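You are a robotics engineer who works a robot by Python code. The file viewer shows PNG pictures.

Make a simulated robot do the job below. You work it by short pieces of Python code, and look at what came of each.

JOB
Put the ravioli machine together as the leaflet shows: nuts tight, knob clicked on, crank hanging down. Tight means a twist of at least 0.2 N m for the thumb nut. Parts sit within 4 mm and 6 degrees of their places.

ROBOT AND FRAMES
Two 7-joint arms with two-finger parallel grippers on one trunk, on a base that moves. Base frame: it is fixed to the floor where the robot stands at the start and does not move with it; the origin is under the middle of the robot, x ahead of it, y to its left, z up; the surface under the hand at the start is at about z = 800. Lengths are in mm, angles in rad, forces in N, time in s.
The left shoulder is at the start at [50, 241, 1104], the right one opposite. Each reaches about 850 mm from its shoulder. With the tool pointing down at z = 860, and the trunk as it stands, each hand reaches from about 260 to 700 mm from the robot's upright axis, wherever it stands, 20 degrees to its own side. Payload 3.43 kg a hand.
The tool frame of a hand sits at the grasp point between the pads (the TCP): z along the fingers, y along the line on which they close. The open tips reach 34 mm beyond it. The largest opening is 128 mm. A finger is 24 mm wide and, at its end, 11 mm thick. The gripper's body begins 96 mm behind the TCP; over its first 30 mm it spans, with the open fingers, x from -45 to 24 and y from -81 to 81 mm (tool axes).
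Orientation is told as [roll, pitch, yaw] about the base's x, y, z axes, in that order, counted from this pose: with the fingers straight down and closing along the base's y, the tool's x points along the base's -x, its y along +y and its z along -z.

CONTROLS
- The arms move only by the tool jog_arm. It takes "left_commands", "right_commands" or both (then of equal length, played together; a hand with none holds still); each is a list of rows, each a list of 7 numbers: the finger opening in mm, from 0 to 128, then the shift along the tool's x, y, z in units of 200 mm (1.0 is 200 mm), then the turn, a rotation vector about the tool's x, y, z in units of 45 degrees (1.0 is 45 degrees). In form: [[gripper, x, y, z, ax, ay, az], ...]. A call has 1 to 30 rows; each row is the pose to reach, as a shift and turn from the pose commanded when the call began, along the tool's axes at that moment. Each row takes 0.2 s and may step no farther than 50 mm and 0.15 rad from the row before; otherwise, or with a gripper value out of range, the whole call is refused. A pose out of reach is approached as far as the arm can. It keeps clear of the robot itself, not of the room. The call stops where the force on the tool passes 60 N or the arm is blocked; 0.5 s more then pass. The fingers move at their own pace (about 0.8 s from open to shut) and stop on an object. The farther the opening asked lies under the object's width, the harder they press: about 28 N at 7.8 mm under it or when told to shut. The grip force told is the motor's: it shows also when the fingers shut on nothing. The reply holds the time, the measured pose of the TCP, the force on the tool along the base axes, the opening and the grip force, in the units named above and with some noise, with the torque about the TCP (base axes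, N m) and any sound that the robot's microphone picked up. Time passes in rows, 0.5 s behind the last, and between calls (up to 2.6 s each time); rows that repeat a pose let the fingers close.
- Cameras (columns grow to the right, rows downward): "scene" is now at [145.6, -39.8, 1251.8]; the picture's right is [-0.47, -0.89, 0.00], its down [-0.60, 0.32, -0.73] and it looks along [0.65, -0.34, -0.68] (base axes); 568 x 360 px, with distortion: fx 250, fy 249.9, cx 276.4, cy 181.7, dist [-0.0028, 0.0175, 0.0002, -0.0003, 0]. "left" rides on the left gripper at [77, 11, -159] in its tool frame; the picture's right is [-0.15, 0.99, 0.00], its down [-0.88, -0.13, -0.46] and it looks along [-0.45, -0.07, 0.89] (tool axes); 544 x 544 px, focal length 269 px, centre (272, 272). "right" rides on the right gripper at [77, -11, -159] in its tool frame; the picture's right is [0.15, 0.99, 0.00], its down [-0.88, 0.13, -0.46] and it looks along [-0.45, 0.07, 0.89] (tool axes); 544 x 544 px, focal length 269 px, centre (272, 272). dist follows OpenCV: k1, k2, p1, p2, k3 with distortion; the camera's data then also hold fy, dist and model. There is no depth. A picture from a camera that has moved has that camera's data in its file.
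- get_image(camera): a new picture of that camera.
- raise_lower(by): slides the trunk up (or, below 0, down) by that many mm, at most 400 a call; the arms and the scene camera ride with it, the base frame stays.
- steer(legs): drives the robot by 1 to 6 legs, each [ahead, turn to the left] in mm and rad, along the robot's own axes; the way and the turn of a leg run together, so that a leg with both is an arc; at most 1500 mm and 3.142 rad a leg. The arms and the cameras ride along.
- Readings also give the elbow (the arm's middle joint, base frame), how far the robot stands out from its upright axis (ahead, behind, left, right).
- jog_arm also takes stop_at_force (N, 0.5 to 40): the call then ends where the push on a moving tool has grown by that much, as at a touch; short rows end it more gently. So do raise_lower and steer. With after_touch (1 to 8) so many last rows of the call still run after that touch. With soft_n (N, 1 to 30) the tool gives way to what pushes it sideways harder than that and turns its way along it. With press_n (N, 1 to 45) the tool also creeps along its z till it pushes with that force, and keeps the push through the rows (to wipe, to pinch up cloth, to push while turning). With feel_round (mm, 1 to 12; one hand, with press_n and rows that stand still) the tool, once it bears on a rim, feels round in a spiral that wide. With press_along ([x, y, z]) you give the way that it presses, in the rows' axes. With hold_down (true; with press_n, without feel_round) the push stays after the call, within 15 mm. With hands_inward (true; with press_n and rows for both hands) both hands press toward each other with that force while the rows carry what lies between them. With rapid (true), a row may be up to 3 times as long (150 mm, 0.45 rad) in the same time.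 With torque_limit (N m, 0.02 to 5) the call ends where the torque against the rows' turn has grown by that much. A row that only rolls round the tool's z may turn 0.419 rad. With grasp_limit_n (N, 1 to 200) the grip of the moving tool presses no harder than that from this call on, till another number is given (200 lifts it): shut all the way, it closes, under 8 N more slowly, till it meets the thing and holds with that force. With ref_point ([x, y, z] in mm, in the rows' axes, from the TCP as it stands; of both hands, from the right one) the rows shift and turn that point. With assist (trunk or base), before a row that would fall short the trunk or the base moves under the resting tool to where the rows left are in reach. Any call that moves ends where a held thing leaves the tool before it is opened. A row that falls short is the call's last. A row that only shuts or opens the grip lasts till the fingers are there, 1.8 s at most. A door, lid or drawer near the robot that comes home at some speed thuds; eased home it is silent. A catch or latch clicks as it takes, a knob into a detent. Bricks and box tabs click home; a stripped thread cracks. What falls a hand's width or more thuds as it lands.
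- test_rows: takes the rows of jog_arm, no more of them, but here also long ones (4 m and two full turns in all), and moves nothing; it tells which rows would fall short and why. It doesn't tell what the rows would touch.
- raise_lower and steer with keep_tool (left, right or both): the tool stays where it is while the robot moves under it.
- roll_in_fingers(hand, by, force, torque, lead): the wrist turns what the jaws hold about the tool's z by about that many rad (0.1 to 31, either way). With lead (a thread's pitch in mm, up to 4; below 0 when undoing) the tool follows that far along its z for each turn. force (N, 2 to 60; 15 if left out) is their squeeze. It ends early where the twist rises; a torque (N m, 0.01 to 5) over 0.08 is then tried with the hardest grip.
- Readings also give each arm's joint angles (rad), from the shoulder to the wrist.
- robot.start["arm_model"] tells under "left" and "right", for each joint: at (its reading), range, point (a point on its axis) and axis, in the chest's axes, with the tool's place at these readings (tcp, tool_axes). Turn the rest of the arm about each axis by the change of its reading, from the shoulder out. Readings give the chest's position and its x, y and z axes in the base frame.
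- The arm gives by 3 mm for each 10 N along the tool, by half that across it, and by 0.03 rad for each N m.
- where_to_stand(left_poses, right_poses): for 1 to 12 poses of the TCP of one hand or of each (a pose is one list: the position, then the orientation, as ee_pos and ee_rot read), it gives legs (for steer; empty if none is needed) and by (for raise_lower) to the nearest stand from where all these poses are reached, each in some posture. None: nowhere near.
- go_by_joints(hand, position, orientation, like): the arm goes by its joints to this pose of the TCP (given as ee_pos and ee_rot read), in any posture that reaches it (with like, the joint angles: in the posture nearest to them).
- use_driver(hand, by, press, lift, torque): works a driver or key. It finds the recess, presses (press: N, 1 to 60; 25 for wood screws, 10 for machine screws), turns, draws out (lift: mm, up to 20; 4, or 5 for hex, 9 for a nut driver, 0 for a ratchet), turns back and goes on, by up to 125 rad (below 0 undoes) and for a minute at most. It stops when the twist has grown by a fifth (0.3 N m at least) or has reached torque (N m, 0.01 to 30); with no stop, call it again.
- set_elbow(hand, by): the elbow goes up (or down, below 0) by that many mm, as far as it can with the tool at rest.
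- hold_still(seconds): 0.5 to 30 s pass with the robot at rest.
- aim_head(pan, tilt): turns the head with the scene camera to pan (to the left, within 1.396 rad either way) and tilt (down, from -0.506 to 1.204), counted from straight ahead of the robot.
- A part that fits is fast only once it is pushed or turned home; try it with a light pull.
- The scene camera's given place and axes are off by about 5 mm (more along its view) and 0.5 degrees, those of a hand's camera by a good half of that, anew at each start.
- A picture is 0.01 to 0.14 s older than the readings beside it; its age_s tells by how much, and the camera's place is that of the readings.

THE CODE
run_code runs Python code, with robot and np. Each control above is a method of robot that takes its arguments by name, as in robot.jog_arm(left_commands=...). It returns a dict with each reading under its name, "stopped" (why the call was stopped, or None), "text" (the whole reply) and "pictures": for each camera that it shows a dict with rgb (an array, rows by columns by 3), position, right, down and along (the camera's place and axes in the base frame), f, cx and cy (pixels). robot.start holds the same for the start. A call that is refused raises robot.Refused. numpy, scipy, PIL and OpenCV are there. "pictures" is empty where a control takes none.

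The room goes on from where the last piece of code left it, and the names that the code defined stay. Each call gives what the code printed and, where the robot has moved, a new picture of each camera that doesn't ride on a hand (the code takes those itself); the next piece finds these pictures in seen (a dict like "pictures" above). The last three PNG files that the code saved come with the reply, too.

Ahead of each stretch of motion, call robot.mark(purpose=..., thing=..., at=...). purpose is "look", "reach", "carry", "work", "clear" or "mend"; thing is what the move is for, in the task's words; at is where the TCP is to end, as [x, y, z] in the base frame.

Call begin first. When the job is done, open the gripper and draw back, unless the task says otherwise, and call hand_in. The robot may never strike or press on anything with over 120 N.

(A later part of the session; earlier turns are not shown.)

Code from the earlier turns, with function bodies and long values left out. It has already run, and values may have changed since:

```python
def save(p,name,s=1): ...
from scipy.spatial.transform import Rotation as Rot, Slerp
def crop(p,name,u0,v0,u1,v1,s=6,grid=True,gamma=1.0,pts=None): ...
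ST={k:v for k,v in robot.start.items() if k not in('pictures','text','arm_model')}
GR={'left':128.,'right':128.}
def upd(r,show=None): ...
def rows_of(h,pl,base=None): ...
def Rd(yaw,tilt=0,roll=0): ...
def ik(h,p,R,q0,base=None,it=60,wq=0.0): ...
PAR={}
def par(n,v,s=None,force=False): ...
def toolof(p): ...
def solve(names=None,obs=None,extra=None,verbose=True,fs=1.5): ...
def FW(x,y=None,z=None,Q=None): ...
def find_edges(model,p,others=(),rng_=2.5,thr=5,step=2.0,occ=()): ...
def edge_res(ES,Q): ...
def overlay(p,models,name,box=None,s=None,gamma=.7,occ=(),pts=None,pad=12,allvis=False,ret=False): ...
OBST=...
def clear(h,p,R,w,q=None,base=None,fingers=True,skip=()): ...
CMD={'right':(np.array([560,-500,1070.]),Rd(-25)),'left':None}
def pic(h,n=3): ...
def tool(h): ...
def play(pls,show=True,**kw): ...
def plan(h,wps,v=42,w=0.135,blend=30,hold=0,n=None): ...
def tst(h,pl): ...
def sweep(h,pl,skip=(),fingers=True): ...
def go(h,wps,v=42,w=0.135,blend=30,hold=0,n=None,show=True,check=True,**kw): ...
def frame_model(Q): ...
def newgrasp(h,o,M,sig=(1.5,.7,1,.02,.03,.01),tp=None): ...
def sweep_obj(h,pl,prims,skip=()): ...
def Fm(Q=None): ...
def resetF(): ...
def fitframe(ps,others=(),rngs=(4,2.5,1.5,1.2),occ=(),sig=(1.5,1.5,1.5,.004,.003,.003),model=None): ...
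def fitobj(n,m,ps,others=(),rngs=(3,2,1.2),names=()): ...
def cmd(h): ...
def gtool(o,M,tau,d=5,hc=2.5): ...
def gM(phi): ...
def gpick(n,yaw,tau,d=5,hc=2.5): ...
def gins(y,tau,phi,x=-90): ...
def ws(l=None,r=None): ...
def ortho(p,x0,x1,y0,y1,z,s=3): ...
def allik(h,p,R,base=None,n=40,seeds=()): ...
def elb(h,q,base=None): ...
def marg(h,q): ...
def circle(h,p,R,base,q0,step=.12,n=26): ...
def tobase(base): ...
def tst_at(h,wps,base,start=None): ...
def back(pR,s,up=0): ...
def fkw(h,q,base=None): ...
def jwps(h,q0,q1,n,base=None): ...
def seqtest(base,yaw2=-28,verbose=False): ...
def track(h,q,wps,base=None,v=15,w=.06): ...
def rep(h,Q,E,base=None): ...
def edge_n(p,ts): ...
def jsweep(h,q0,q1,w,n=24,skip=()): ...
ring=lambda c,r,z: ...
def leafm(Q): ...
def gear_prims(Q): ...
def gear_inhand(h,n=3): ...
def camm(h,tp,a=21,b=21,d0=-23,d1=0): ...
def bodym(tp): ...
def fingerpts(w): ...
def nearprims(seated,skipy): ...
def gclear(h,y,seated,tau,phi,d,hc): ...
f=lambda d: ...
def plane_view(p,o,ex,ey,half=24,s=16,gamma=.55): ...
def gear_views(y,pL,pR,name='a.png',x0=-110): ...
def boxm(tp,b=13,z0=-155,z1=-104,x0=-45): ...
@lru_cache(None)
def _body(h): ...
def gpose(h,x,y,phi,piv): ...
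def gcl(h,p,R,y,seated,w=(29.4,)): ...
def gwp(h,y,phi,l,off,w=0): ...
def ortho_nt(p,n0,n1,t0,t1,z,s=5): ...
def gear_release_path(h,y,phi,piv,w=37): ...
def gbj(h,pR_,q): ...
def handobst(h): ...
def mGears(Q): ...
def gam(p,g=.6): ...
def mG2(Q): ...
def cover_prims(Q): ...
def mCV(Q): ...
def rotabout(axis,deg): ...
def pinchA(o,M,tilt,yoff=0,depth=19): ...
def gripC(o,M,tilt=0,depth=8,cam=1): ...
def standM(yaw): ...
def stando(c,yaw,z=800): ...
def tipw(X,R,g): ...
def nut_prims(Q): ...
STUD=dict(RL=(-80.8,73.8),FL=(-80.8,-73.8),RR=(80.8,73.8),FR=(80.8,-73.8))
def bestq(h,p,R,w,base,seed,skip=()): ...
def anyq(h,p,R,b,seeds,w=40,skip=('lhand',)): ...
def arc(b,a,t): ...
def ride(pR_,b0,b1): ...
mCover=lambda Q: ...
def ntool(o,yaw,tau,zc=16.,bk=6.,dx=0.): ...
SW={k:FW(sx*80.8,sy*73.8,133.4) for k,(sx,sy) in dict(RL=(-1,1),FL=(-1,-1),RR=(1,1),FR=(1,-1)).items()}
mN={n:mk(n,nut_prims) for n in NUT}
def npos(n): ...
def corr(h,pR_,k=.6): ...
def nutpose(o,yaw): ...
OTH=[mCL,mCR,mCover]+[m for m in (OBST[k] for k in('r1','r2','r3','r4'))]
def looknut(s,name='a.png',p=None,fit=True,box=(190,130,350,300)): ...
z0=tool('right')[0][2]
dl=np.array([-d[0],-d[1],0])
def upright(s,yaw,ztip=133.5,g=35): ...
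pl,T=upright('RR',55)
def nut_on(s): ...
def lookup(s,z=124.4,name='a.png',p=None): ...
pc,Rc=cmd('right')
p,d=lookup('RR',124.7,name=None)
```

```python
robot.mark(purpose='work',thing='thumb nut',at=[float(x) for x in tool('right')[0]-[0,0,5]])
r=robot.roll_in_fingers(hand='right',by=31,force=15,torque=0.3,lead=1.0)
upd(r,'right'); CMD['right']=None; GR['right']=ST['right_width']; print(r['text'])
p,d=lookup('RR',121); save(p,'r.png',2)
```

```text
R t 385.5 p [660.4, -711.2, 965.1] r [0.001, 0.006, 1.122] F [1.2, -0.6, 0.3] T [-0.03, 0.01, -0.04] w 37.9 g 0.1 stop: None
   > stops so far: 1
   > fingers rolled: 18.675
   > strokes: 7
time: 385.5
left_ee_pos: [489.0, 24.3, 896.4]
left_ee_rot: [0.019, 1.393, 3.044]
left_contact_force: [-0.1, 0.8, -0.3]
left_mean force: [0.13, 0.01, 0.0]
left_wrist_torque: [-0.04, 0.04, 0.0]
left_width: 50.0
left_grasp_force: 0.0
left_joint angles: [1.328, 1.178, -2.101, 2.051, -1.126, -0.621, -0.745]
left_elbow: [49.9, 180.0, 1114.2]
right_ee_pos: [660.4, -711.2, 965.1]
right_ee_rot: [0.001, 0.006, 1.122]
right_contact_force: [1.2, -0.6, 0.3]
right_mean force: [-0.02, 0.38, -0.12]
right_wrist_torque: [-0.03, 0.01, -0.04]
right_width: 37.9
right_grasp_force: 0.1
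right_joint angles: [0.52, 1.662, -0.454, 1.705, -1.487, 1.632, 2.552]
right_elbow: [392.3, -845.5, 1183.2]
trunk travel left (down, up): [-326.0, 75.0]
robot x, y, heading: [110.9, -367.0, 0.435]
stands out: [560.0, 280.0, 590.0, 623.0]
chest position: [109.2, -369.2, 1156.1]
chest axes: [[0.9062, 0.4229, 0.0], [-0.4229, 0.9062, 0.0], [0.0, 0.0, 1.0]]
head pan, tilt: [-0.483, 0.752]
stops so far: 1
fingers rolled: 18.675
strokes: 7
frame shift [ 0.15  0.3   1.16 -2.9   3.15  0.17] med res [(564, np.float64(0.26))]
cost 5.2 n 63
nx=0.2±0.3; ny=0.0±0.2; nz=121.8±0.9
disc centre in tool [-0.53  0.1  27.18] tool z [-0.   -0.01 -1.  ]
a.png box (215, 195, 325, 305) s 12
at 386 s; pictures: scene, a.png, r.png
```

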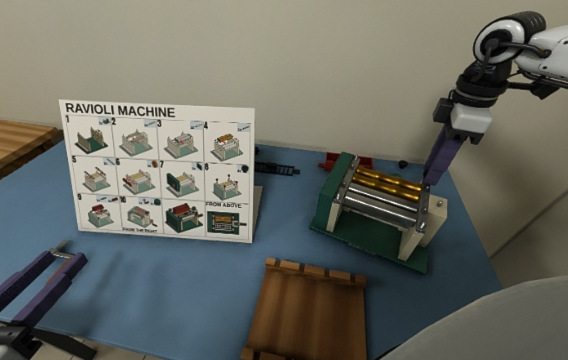

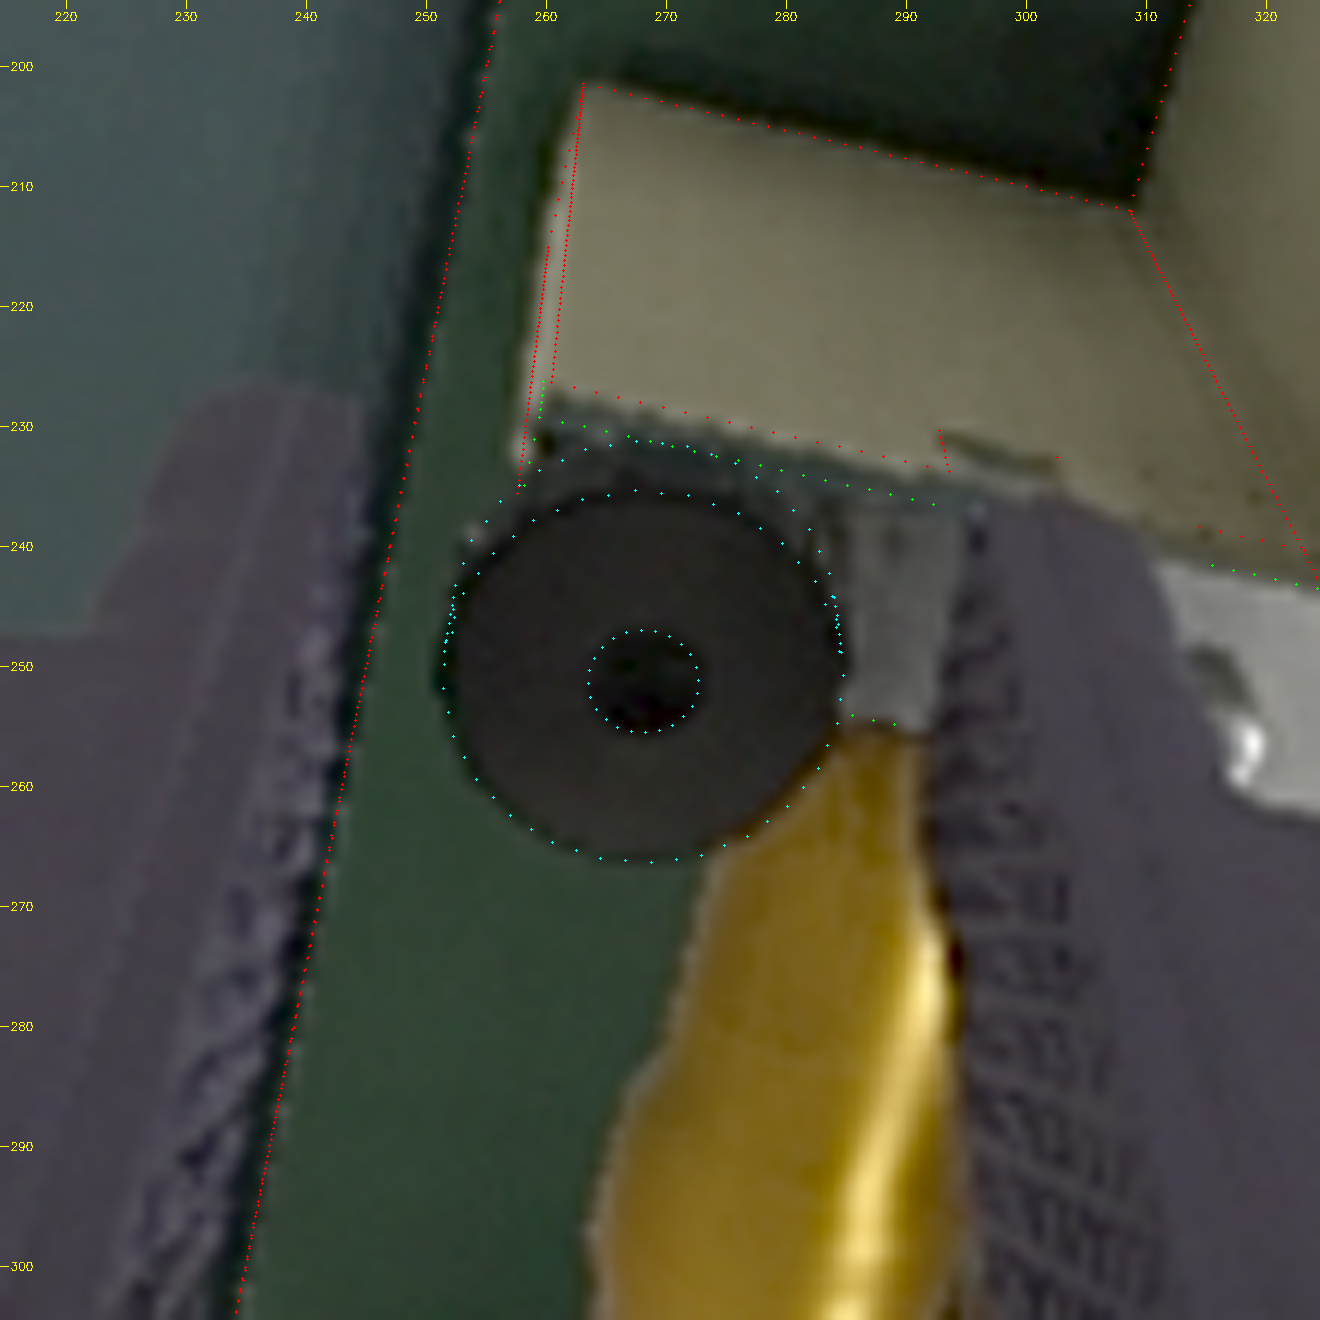

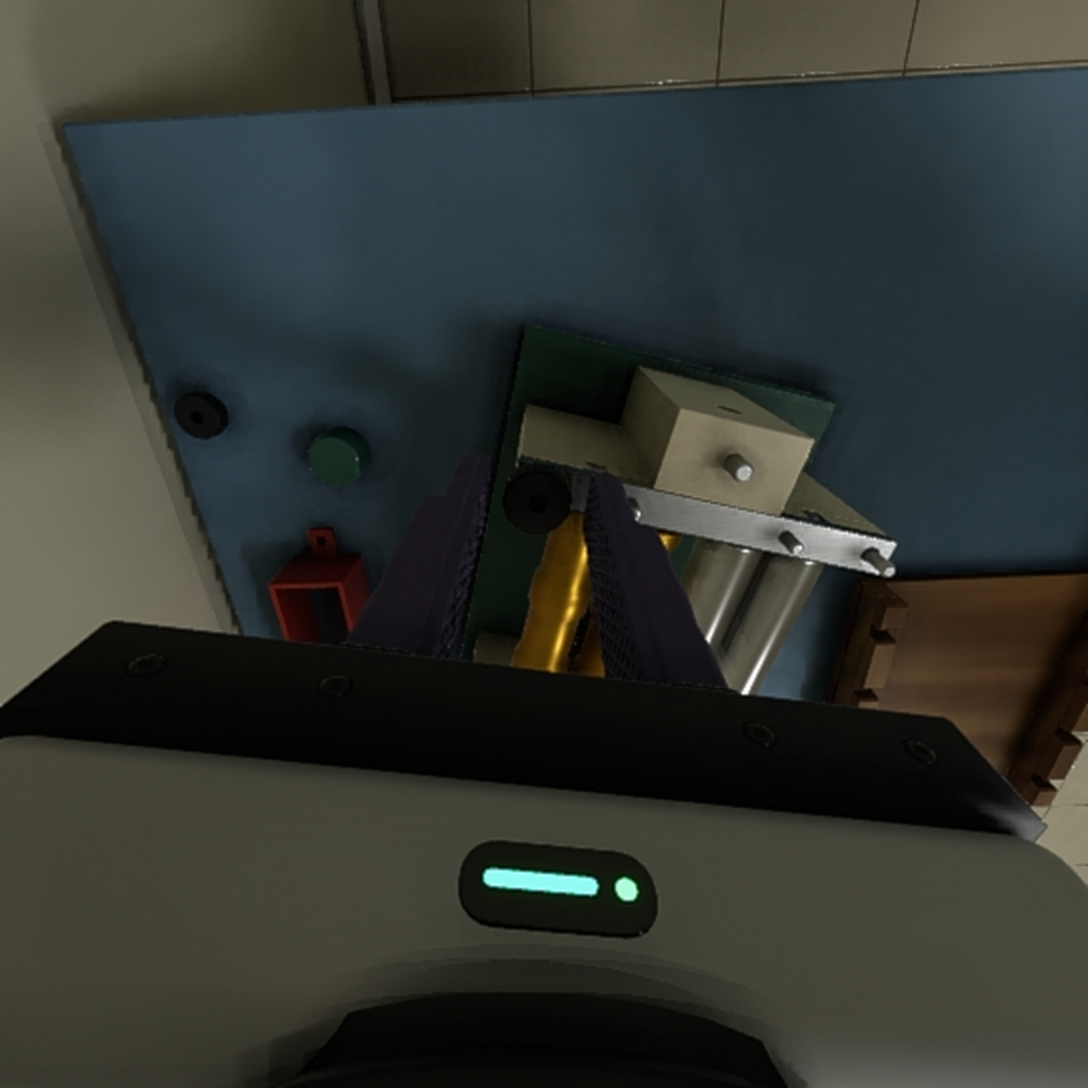

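```python
r=robot.roll_in_fingers(hand='right',by=31,force=15,torque=0.3,lead=1.0)
upd(r,'right'); CMD['right']=None; GR['right']=ST['right_width']; print(ST['right_joint angles'],ST['right_elbow'])
p,d=lookup('RR',119.4)
```

```text
R t 443.3 p [661.1, -709.6, 962.4] r [0.004, 0.006, 1.295] F [-0.1, -0.6, 0.7] T [0.0, 0.01, 0.02] w 37.9 g 0.1 stop: the twist at the wrist rose to the torque asked for
   > stops so far: 1
   > fingers rolled: 12.217
   > strokes: 6
   > stopped: the twist at the wrist rose to the torque asked for
[0.227, 1.759, -0.264, 1.7, -1.393, 1.524, 2.363] [390.5, -840.6, 1210.8]
frame shift [ 1.68 -0.56  1.17 -1.9   3.76 -0.35] med res [(422, np.float64(0.37))]
cost 7.0 n 60
nx=0.2±0.3; ny=0.0±0.2; nz=120.8±0.9
disc centre in tool [ 0.05  0.11 26.5 ] tool z [-0.01 -0.01 -1.  ]
a.png box (215, 195, 325, 305) s 12
at 443 s; pictures: scene, a.png
```

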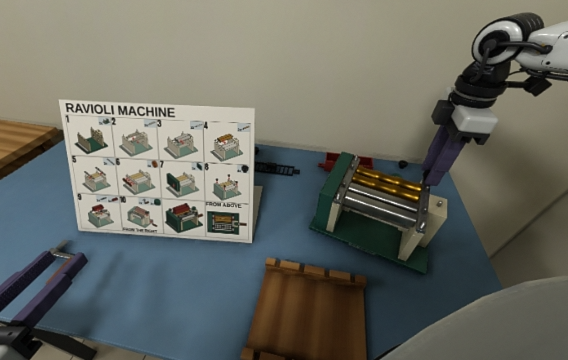

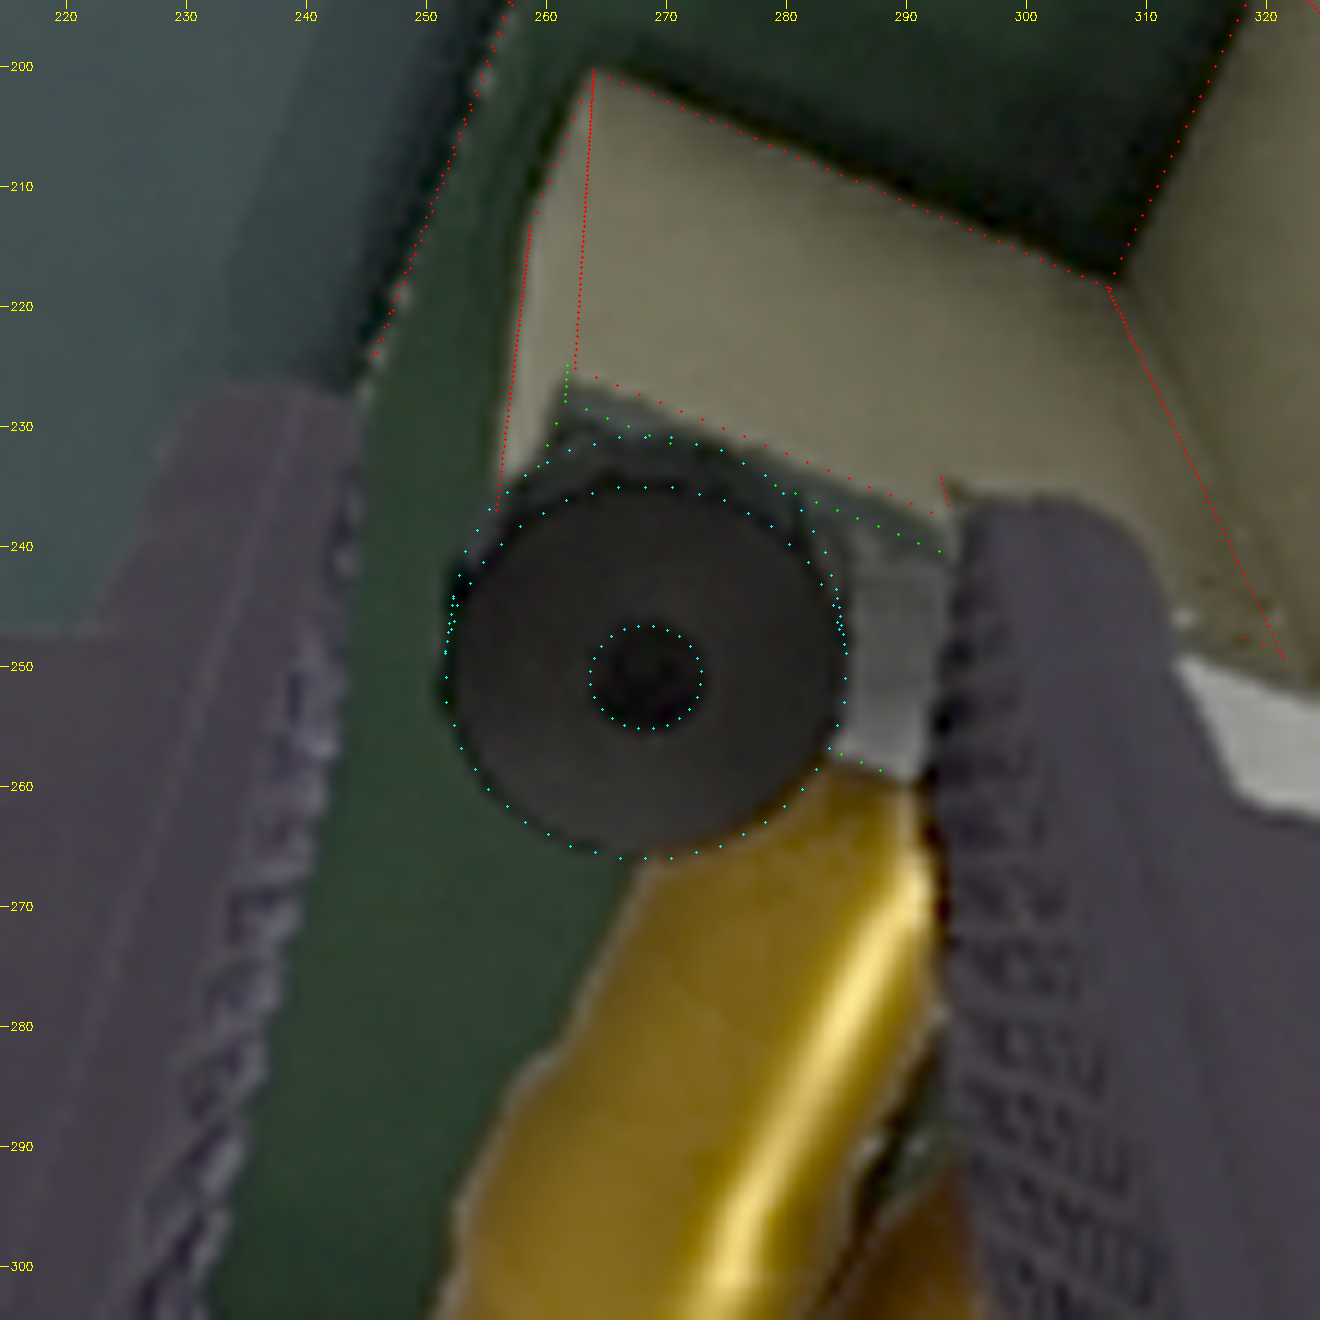

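```python
resetF()
def nut_at(s,z=119.4): return lambda Q:(Fm(Q)[0]+Fm(Q)[1]@np.array([*STUD[s],z]),Fm(Q)[1],nut_prims(Q))
OBST['nRR']=nut_at('RR'); OTH.append(OBST['nRR'])
pn=gam(p)
fitobj('n1',mN['n1'],[pn],rngs=(3,1.5)); print(npos('n1'))
pc,Rc=cmd('right'); q0=np.array(ST['right_joint angles'])
for y,t in[(-15,30),(-10,27),(0,28)]:
    G=ntool(npos('n1'),y,t); H=back(G,45,8)
    wps=[(pc+[0,0,30],Rc,40),(np.array([760.,-750,975]),Rd(180-50,-14),40),(*H,40)]
    Q,E,_=track('right',q0,wps+[G]); print(rep('right',Q,E))
    pl=plan('right',wps,v=42,blend=25); print(f(sweep('right',pl[1:])),f(clear('right',*G,40,Q[-1])),len(pl))
    w2=[(G[0]+[-5,0,50],G[1]),ntool([740,-770,950],20,t),ntool([600,-700,965],70,t),ntool(SW['FR']+[0,0,9],90,t),ntool(SW['FR']+[0,0,-9],90,t),ntool(SW['FR']+[0,0,-9],90,0)]
    Q2,E,pl2=track('right',Q[-1],w2); print('   ',rep('right',Q2,E))
```

```text
cost 4.3 n 70
n1_x=848.8±0.2; n1_y=-769.9±0.2; n1_yaw=-0.0000±0.0500
[ 848.75 -769.95  800.  ]
end [-0.96  1.92  0.3   1.32 -1.62  0.57  0.89] elb [ 472. -785. 1205.] marg 0.19 maxstep 0.10 min|j6| 0.57 maxj2 1.93 err 0.0
{'frame': 18.8, 'r4': 37.8, 'capR': 30.3, 'knob': 36.5, 'nRR': 12.2} {'wall': 32.8, 'table': 4.8, 'knob': 31.1} 15
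    end [-0.59  1.3   0.92  2.28 -1.54  1.95 -0.61] elb [ 359. -853. 1092.] marg 0.04 maxstep 0.23 min|j6| 0.59 maxj2 1.91 err 0.0
end [-0.99  1.91  0.35  1.25 -1.43  0.6   0.6 ] elb [ 472. -785. 1201.] marg 0.16 maxstep 0.10 min|j6| 0.60 maxj2 1.93 err 0.0
{'frame': 19.1, 'r3': 44.8, 'r4': 37.7, 'capR': 30.1, 'knob': 36.9, 'nRR': 11.2} {'wall': 30.5, 'table': 5.2, 'knob': 30.2} 16
    end [-0.6   1.3   0.92  2.28 -1.54  1.95 -0.61] elb [ 359. -853. 1093.] marg 0.04 maxstep 0.18 min|j6| 0.61 maxj2 1.91 err 0.0
end [-0.97  1.87  0.34  1.23 -1.29  0.56  0.27] elb [ 463. -795. 1195.] marg 0.18 maxstep 0.12 min|j6| 0.56 maxj2 1.93 err 0.0
{'frame': 19.0, 'r4': 37.8, 'capR': 30.2, 'knob': 34.0, 'nRR': 11.7} {'wall': 25.6, 'table': 5.1, 'knob': 25.3} 17
    end [-0.59  1.3   0.92  2.28 -1.54  1.95 -0.61] elb [ 359. -853. 1093.] marg 0.04 maxstep 0.21 min|j6| 0.57 maxj2 1.86 err 0.0
at 443 s; pictures: none, as the robot has not moved
```

```python
G=ntool(npos('n1'),-12,28); H=back(G,45,8)
up=(pc+[0,0,32],Rc,40)
wps=[up,(np.array([760.,-750,975]),Rd(180-50,-14),40),(*H,40)]
w2=[(*G,40),(G[0]+[-5,0,50],G[1],40)]+[(*x,40) for x in(ntool([740,-770,950],20,28),ntool([600,-700,965],70,28),ntool(SW['FR']+[0,0,9],90,28),ntool(SW['FR']+[0,0,-9],90,28),ntool(SW['FR']+[0,0,-9],90,0))]
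print(robot.test_rows(right_commands=rows_of('right',wps+w2,cmd('right')))['text'])
qu=ik('right',up[0],up[1],q0)[0]
C=circle('right',*H,None,np.array([1.64,1.37,-2.04,1.28,-1.84,.78,.81]),step=.25,n=10)
for q in C:
    Q2,E,_=track('right',q,w2)
    print(q.round(2),elb('right',q).round(),round(marg('right',q),2),jsweep('right',qu,q,40),'|',rep('right',Q2,E)[:120])
```

```text
right hand would fall short: row 8, 9, 10 (row 8: joint 2, 7 at its end (1 is at the shoulder); short by 25.0 mm and 1.571 rad; another posture of the arm reaches the last pose; with assist the robot looks for a place from which the rows are in reach)
[ 2.25  1.46 -2.53  1.43 -1.79  0.91  0.72] [ 429. -825. 1173.] 0.04 {'frame': 1.9, 'wall': 52.7, 'table': 32.3, 'r2': 67.8, 'r3': 41.5, 'r4': 24.1, 'capR': 1.5, 'knob': 11.9, 'hopper': 43.6, 'nRR': -3.6} | end [ 2.39  1.82 -2.09  2.28 -1.52  1.9  -0.61] elb [ 356. -857. 1107.] marg 0.04 maxstep 0.09 min|j6| 0.73 maxj2 2.15 e
[ 2.11  1.47 -2.36  1.43 -1.81  0.94  0.72] [ 427. -826. 1167.] 0.21 {'frame': 3.3, 'wall': 52.7, 'table': 37.0, 'r2': 67.8, 'r3': 42.8, 'r4': 26.7, 'capR': 3.6, 'knob': 15.7, 'hopper': 50.9, 'nRR': -4.0} | end [ 2.28  1.8  -2.    2.28 -1.51  1.87 -0.61] elb [ 354. -859. 1115.] marg 0.14 maxstep 0.09 min|j6| 0.76 maxj2 2.13 e
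[ 1.94  1.49 -2.17  1.43 -1.83  0.96  0.71] [ 426. -827. 1161.] 0.4 {'frame': 4.7, 'wall': 52.7, 'table': 41.3, 'r2': 67.8, 'r3': 43.7, 'r4': 27.9, 'capR': 4.5, 'knob': 19.4, 'hopper': 56.7, 'nRR': -2.5} | end [ 2.11  1.79 -1.86  2.28 -1.49  1.83 -0.61] elb [ 351. -861. 1127.] marg 0.18 maxstep 0.08 min|j6| 0.80 maxj2 2.10 e
[ 1.78  1.49 -1.99  1.43 -1.84  0.97  0.71] [ 426. -827. 1157.] 0.58 {'frame': 5.8, 'wall': 52.7, 'table': 44.7, 'r2': 67.8, 'r3': 44.1, 'r4': 28.6, 'capR': 5.4, 'knob': 23.3, 'hopper': 60.3, 'nRR': -2.0} | end [ 1.94  1.78 -1.71  2.28 -1.48  1.79 -0.62] elb [ 349. -863. 1137.] marg 0.22 maxstep 0.08 min|j6| 0.83 maxj2 2.08 e
[ 1.61  1.5  -1.8   1.43 -1.85  0.98  0.7 ] [ 425. -828. 1153.] 0.76 {'frame': 6.6, 'wall': 52.7, 'table': 47.6, 'r2': 67.8, 'r3': 44.3, 'r4': 29.0, 'capR': 6.6, 'knob': 27.0, 'hopper': 62.2, 'nRR': -2.5} | end [ 1.76  1.78 -1.55  2.28 -1.46  1.75 -0.62] elb [ 347. -864. 1148.] marg 0.23 maxstep 0.08 min|j6| 0.86 maxj2 2.06 e
[ 1.44  1.5  -1.62  1.43 -1.87  1.    0.7 ] [ 424. -828. 1150.] 0.95 {'frame': 6.4, 'wall': 52.7, 'table': 50.0, 'r2': 67.8, 'r3': 44.5, 'r4': 29.2, 'capR': 7.3, 'knob': 29.8, 'hopper': 63.1, 'nRR': -3.2} | end [ 1.59  1.78 -1.4   2.28 -1.45  1.72 -0.62] elb [ 345. -864. 1159.] marg 0.23 maxstep 0.08 min|j6| 0.88 maxj2 2.06 e
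[ 1.27  1.5  -1.44  1.43 -1.88  1.01  0.69] [ 424. -828. 1146.] 0.98 {'frame': 5.7, 'wall': 52.7, 'table': 51.7, 'r2': 67.8, 'r3': 44.6, 'r4': 29.4, 'capR': 8.1, 'knob': 32.2, 'hopper': 63.1, 'nRR': -4.0} | end [ 1.41  1.79 -1.24  2.28 -1.43  1.68 -0.63] elb [ 343. -865. 1170.] marg 0.23 maxstep 0.08 min|j6| 0.91 maxj2 2.07 e
[ 1.1   1.5  -1.25  1.43 -1.89  1.02  0.69] [ 423. -828. 1143.] 0.97 {'frame': 4.8, 'wall': 52.7, 'table': 52.7, 'r2': 67.8, 'r3': 44.7, 'r4': 29.4, 'capR': 9.1, 'knob': 33.9, 'hopper': 63.1, 'nRR': -4.7} | end [ 1.24  1.81 -1.1   2.28 -1.42  1.63 -0.64] elb [ 341. -864. 1183.] marg 0.23 maxstep 0.08 min|j6| 0.93 maxj2 2.08 e
[ 0.93  1.49 -1.07  1.43 -1.9   1.04  0.68] [ 423. -829. 1139.] 0.96 {'frame': 4.1, 'wall': 52.7, 'table': 52.8, 'r2': 67.8, 'r3': 44.7, 'r4': 29.5, 'capR': 10.3, 'knob': 35.3, 'hopper': 63.1, 'nRR': -3.8} | end [ 1.07  1.83 -0.96  2.28 -1.39  1.58 -0.64] elb [ 338. -863. 1197.] marg 0.23 maxstep 0.09 min|j6| 0.96 maxj2 2.10 e
[ 0.77  1.48 -0.88  1.43 -1.92  1.05  0.67] [ 422. -829. 1134.] 0.94 {'frame': 3.9, 'wall': 52.7, 'table': 52.8, 'r2': 67.8, 'r3': 44.8, 'r4': 29.5, 'capR': 11.4, 'knob': 36.1, 'hopper': 63.1, 'nRR': -3.0} | end [ 0.92  1.87 -0.84  2.28 -1.37  1.53 -0.65] elb [ 336. -861. 1213.] marg 0.23 maxstep 0.09 min|j6| 0.96 maxj2 2.12 e
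[ 0.61  1.46 -0.7   1.43 -1.94  1.07  0.67] [ 421. -828. 1127.] 0.92 {'frame': 4.2, 'wall': 52.7, 'table': 52.8, 'r2': 67.8, 'r3': 44.9, 'r4': 29.5, 'capR': 12.4, 'knob': 36.6, 'hopper': 63.1, 'nRR': -2.2} | end [ 0.79  1.91 -0.74  2.28 -1.35  1.47 -0.67] elb [ 334. -858. 1230.] marg 0.23 maxstep 0.10 min|j6| 0.90 maxj2 2.14 e
[ 0.45  1.44 -0.51  1.43 -1.97  1.1   0.65] [ 420. -828. 1118.] 0.89 {'frame': 4.9, 'wall': 52.7, 'table': 52.8, 'r2': 67.8, 'r3': 45.0, 'r4': 29.5, 'capR': 13.4, 'knob': 36.8, 'hopper': 63.1, 'nRR': -1.4} | end [ 0.69  1.95 -0.68  2.28 -1.32  1.42 -0.68] elb [ 332. -854. 1245.] marg 0.23 maxstep 0.11 min|j6| 0.83 maxj2 2.15 e
[ 0.32  1.39 -0.32  1.43 -2.02  1.15  0.63] [ 419. -826. 1104.] 0.84 {'frame': 5.8, 'wall': 52.7, 'table': 52.8, 'r2': 67.8, 'r3': 45.1, 'r4': 29.7, 'capR': 14.5, 'knob': 36.8, 'hopper': 63.1, 'nRR': -0.6} | end [ 0.62  1.98 -0.63  2.28 -1.3   1.38 -0.69] elb [ 331. -851. 1258.] marg 0.23 maxstep 0.18 min|j6| 0.78 maxj2 2.16 e
[ 0.24  1.31 -0.14  1.43 -2.1   1.22  0.59] [ 418. -821. 1082.] 0.77 {'frame': 7.1, 'wall': 52.7, 'table': 52.8, 'r2': 67.8, 'r3': 45.3, 'r4': 30.2, 'capR': 15.9, 'knob': 36.8, 'hopper': 63.1, 'nRR': 0.4} | end [-0.59  1.3   0.92  2.28 -1.54  1.95 -0.61] elb [ 359. -853. 1093.] marg 0.04 maxstep 0.30 min|j6| 1.16 maxj2 1.42 e
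at 443 s; pictures: scene
```

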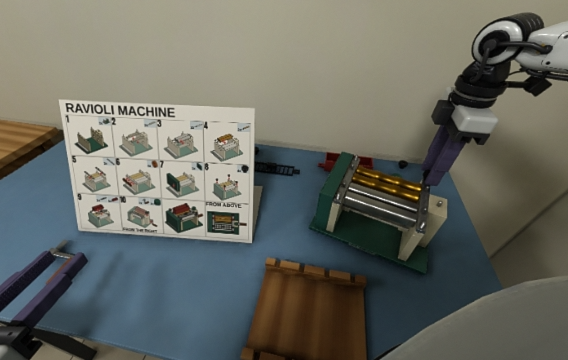

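```python
qH=ik('right',*H,np.array([1.44,1.5,-1.62,1.43,-1.87,1.0,.7]))[0]
for dv in([0,0,70],[25,-15,55],[35,-20,50],[20,-10,65]):
    wps=[(pc+[0,0,25],Rc,40),(pc+dv,Rc,40)]
    Q,E,_=track('right',q0,wps); print(dv,Q[-1].round(2),jsweep('right',Q[-1],qH,40))
# path of the TCP in the joint move
Q,E,_=track('right',q0,[(pc+[0,0,25],Rc,40),(pc+[25,-15,55],Rc,40)])
for s in np.linspace(0,1,7):
    p_,R_=fkw('right',Q[-1]+(qH-Q[-1])*s); print(p_.round(),R_[:,2].round(2))
```

```text
[0, 0, 70] [ 0.12  1.82 -0.    1.64 -1.32  1.68  2.35] {'frame': 30.6, 'wall': 52.7, 'table': 51.7, 'r3': 73.6, 'r4': 56.4, 'capR': 33.0, 'knob': 32.7, 'hopper': 63.1, 'nRR': 19.6}
[25, -15, 55] [-0.08  1.83  0.12  1.52 -1.32  1.63  2.26] {'frame': 40.0, 'wall': 52.7, 'table': 49.4, 'r3': 79.9, 'r4': 64.8, 'capR': 44.9, 'knob': 32.7, 'hopper': 63.1, 'nRR': 28.9}
[35, -20, 50] [-0.17  1.84  0.17  1.47 -1.3   1.6   2.23] {'frame': 42.6, 'wall': 52.7, 'table': 48.0, 'r4': 66.2, 'capR': 49.5, 'knob': 32.8, 'hopper': 63.1, 'nRR': 32.0}
[20, -10, 65] [-0.05  1.84  0.12  1.54 -1.31  1.65  2.28] {'frame': 43.4, 'wall': 52.7, 'table': 50.2, 'r4': 68.6, 'capR': 47.2, 'knob': 33.0, 'hopper': 63.1, 'nRR': 32.1}
[ 687. -725. 1018.] [-0.01 -0.   -1.  ]
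[ 701. -761.  992.] [ 0.08 -0.01 -1.  ]
[ 716. -784.  961.] [ 0.15 -0.02 -0.99]
[ 734. -793.  930.] [ 0.22 -0.04 -0.98]
[ 757. -789.  905.] [ 0.29 -0.06 -0.96]
[ 784. -778.  890.] [ 0.37 -0.08 -0.93]
[ 815. -763.  888.] [ 0.46 -0.1  -0.88]
at 443 s; pictures: none, as the robot has not moved
```

```python
u2=pc+[20,-10,65]
robot.mark(purpose='clear',thing='thumb nut',at=[float(x) for x in u2])
r=go('right',[(pc+[0,0,25],Rc,40),(u2,Rc,40)],v=30,blend=12)
robot.mark(purpose='reach',thing='thumb nut',at=[float(x) for x in G[0]])
r=gbj('right',H,qH)
p=pic('right'); resetF(); fitobj('n1',mN['n1'],[gam(p)],rngs=(2.5,1.5)); print(npos('n1')); overlay(p,[mN['n1']],'a.png',pad=40,gamma=.55); save(p,'r.png',2)
S=pic('scene'); crop(S,'b.png',380,140,470,240,12,gamma=.6)
```

```text
R t 444.7 p [680.7, -720.4, 1028.1] r [0.01, 0.004, 1.294] F [0.1, -0.6, -0.4] T [-0.02, 0.03, -0.01] w 45.6 g 0.0 stop: None
   > right joints allow a turn about the tool's z of: [0.698, -5.236]
   > stops so far: 1
   err [-0.    0.47  0.14] [ 3.82  5.32 -0.47]
R t 448.0 p [815.6, -761.7, 888.6] r [0.002, 0.489, 2.938] F [-0.2, -0.2, 0.5] T [0.0, 0.03, 0.02] w 39.6 g 0.1 stop: None
   > stops so far: 1
[1.194, 1.497, -1.361, 1.431, -1.885, 1.005, 0.689] err [1.02 1.55 1.94] [-3.08  1.78  2.96]
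cost 4.2 n 62
n1_x=846.4±0.2; n1_y=-770.0±0.2; n1_yaw=-0.0000±0.0500
[ 846.38 -769.98  800.  ]
a.png box (216, 180, 323, 288) s 12
at 448 s; pictures: scene, a.png, r.png, b.png
```

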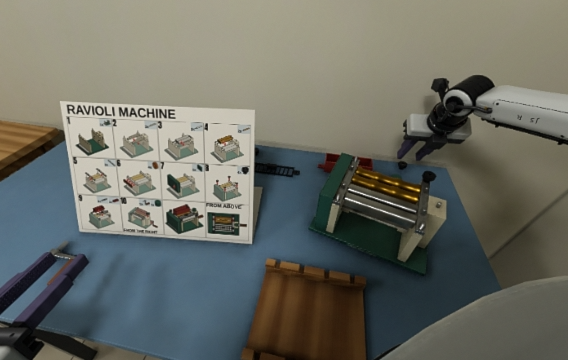

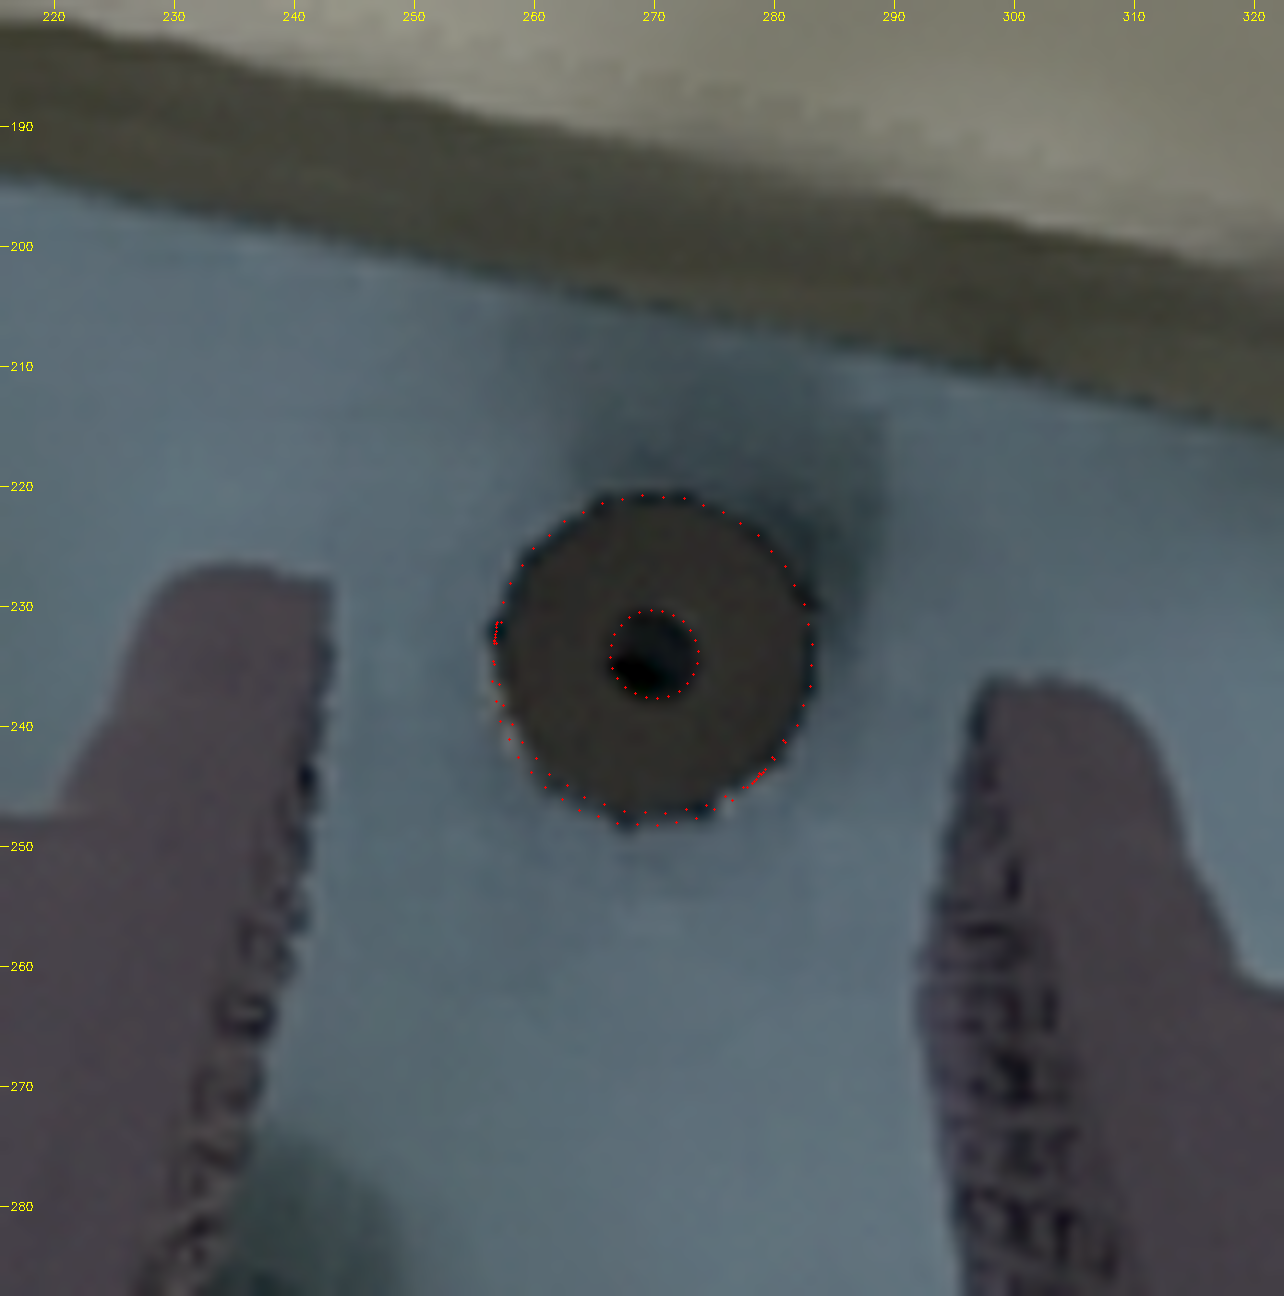

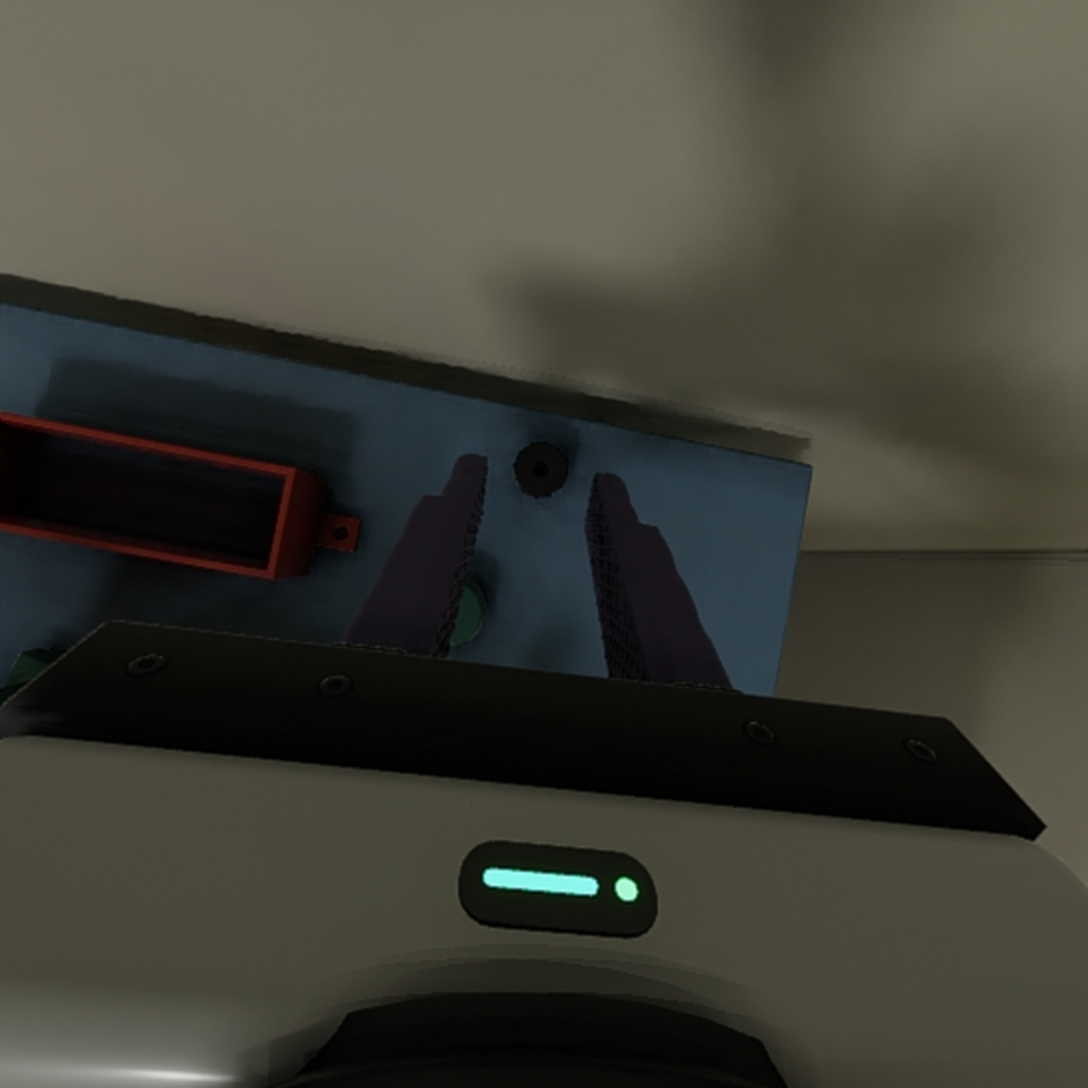

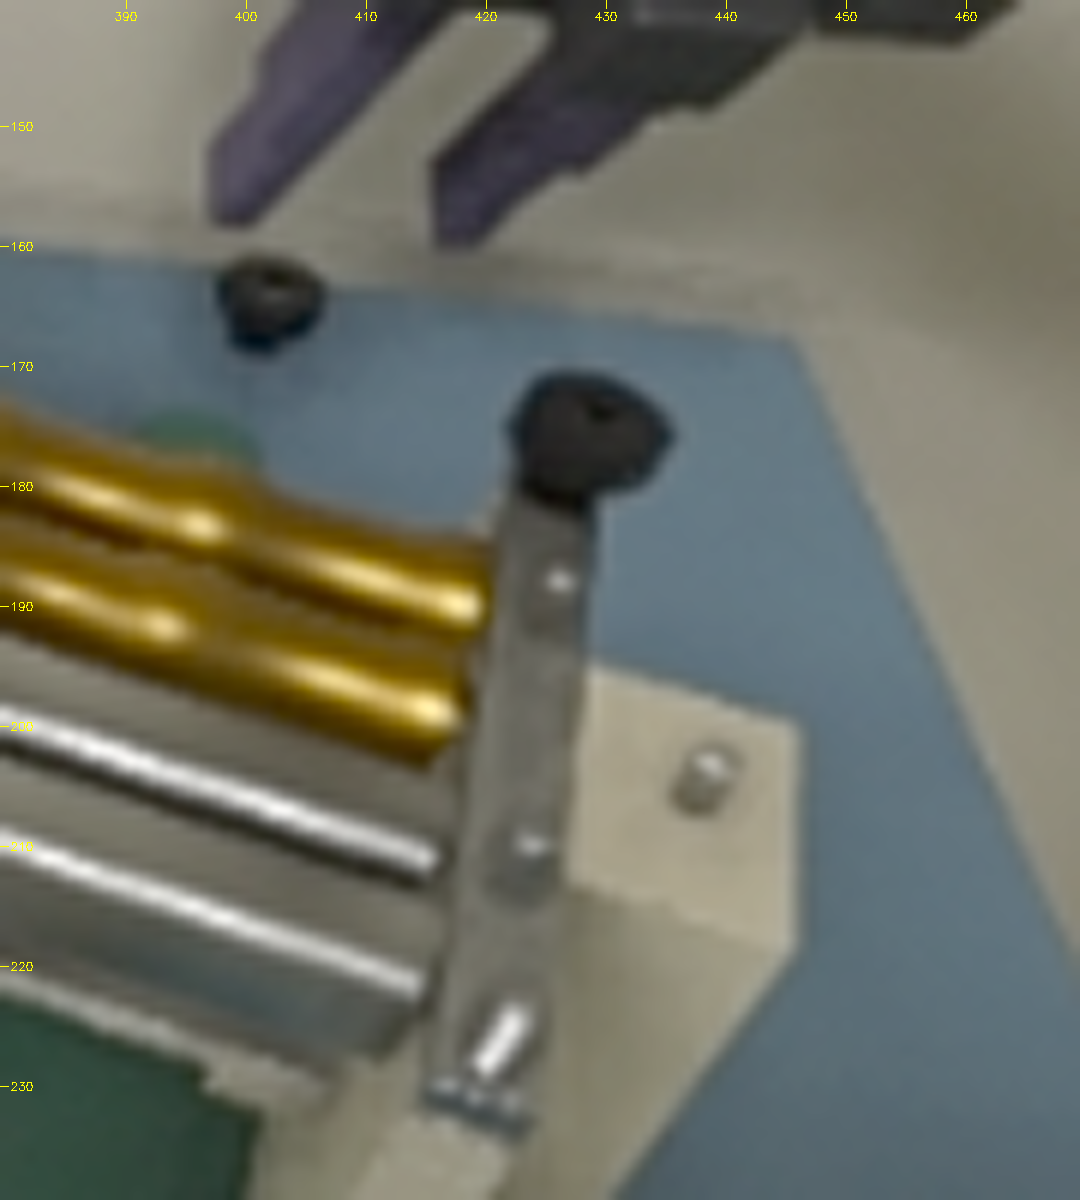

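```python
def picknut(n,yaw,tau,**kw):
    G=ntool(npos(n),yaw,tau,**kw); a=corr('right',G,.5); g=GR['right']
    robot.mark(purpose='reach',thing='thumb nut',at=[float(x) for x in G[0]])
    r=go('right',[(*a,g)],v=18,stop_at_force=None) if False else go('right',[(*a,g)],v=18)
    p=pic('right'); fitobj(n,mN[n],[gam(p)],rngs=(2,1.2)); o=npos(n); tp,tR=toolof(p); c=tR.T@(o+[0,0,15.6]-tp); print('disc in tool',c)
    return c
def closenut(n):
    pc,Rc=cmd('right'); r=play({'right':[(pc,Rc,0)]},grasp_limit_n=7)
    p=pic('right'); fitobj(n,mN[n],[gam(p)],rngs=(2,1.2)); o=npos(n); tp,tR=toolof(p); print(o,tR.T@(o+[0,0,15.6]-tp))
    newgrasp('right',o,np.eye(3),sig=(1,.6,1,.02,.04,.02),tp=(tp,tR)); overlay(p,[mN[n]],'a.png',pad=22,s=8,gamma=.55)
GR['right']=40
c=picknut('n1',-12,28)
assert abs(c[1])<1.8 and abs(c[0])<3 and 24<c[2]<30
closenut('n1')
pc,Rc=cmd('right'); Hs=nutpose(SW['FR']+[0,0,9],90)
wps=[(pc+[-6,0,45],Rc,0),nutpose([745,-775,955],15),nutpose([600,-720,968],68),nutpose(SW['FR']+[4,-8,24],88),Hs]
pl=plan('right',wps,v=42,blend=35)
Q,E,_=track('right',np.array(ST['right_joint angles']),wps); print(rep('right',Q,E))
print(f(sweep('right',pl[1:])),f(sweep_obj('right',pl[1:],nut_prims)),tst('right',pl),len(pl))
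```

```text
R t 449.5 p [833.9, -767.9, 840.9] r [0.002, 0.488, 2.936] F [0.6, -0.1, -0.1] T [0.01, -0.01, -0.03] w 39.6 g 0.0 stop: None
   > right joints allow a turn about the tool's z of: [2.269, -3.665]
   > stops so far: 1
   err [1.47 1.83 0.61] [-2.35  2.81  1.03]
cost 3.2 n 61
n1_x=846.5±0.1; n1_y=-769.5±0.1; n1_yaw=-0.0000±0.0500
disc in tool [-0.63  0.69 27.69]
R t 451.0 p [833.9, -767.8, 840.8] r [0.002, 0.488, 2.936] F [0.1, 1.0, -1.0] T [0.01, 0.02, 0.01] w 24.4 g 6.7 stop: None
   > right joints allow a turn about the tool's z of: [2.269, -3.665]
   > stops so far: 1
   err [1.49 1.84 0.51] [-2.31  2.72  1.34]
cost 2.9 n 49
n1_x=846.7±0.2; n1_y=-768.9±0.2; n1_yaw=-0.0000±0.0500
[ 846.71 -768.87  800.  ] [-0.49  0.06 27.65]
a.png box (230, 209, 306, 287) s 8
end [ 1.46  2.07 -1.4   2.1  -1.05  1.39 -1.13] elb [ 257. -876. 1178.] marg 0.41 maxstep 0.07 min|j6| 0.89 maxj2 2.09 err 0.0
{'frame': 14.3, 'wall': 41.9, 'table': 43.3, 'r1': 30.2, 'capR': 27.6, 'nRR': 34.5} {'frame': 9.6, 'wall': 44.1, 'table': 38.7, 'r1': 27.8, 'capR': 23.0, 'nRR': 27.0} every row is in reach 17
at 451 s; pictures: scene, a.png
```

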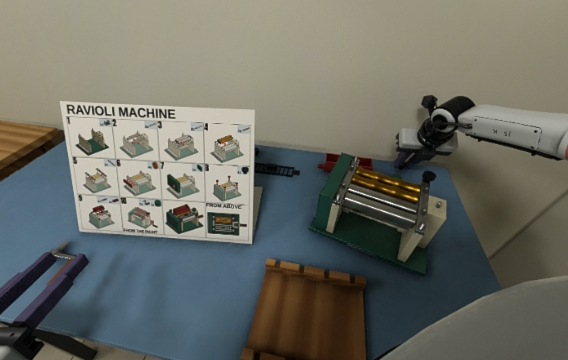

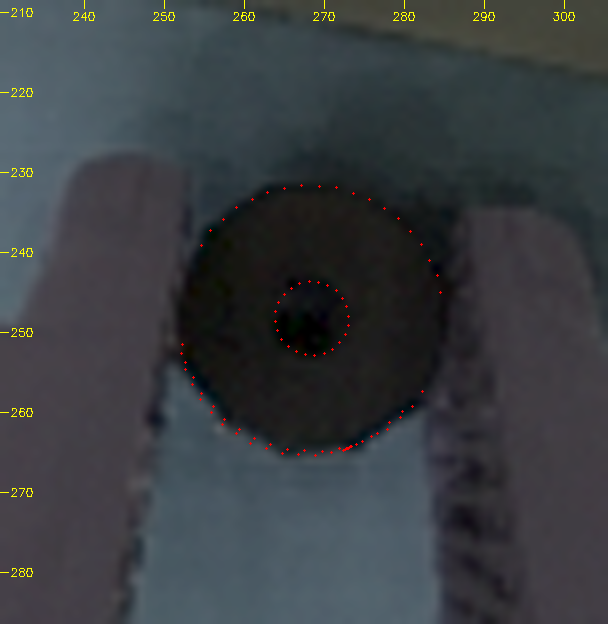

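```python
robot.mark(purpose='carry',thing='thumb nut',at=[float(x) for x in nutpose(SW['FR']-[0,0,9],90)[0]])
r=play({'right':pl},grasp_limit_n=20)
p,d=looknut('FR',box=(200,170,340,310))
```

```text
R t 454.9 p [532.7, -648.9, 983.8] r [-0.002, 0.489, -1.575] F [-0.2, -0.4, -0.7] T [-0.03, 0.0, -0.04] w 24.0 g 18.3 stop: None
   > right joints allow a turn about the tool's z of: [5.061, -1.92]
   > stops so far: 1
   err [-0.47  1.55  1.57] [ 1.7   3.99 -2.35]
cost 4.7 n 54
H_x=0.1±0.5; H_y=0.2±0.3; H_z=-0.7±0.8; H_r0=-0.0018±0.0170; H_r1=-0.0070±0.0221; H_r2=-0.0010±0.0192
frame shift [-0.05 -0.21  1.4  -1.45  2.07 -0.5 ] med res [(164, np.float64(0.31))]
nut rel. stud (frame axes) [-1.13 -0.86  9.95] axis [-0.01  0.    1.  ]
a.png box (200, 170, 340, 310) s 10
at 455 s; pictures: scene, a.png
```

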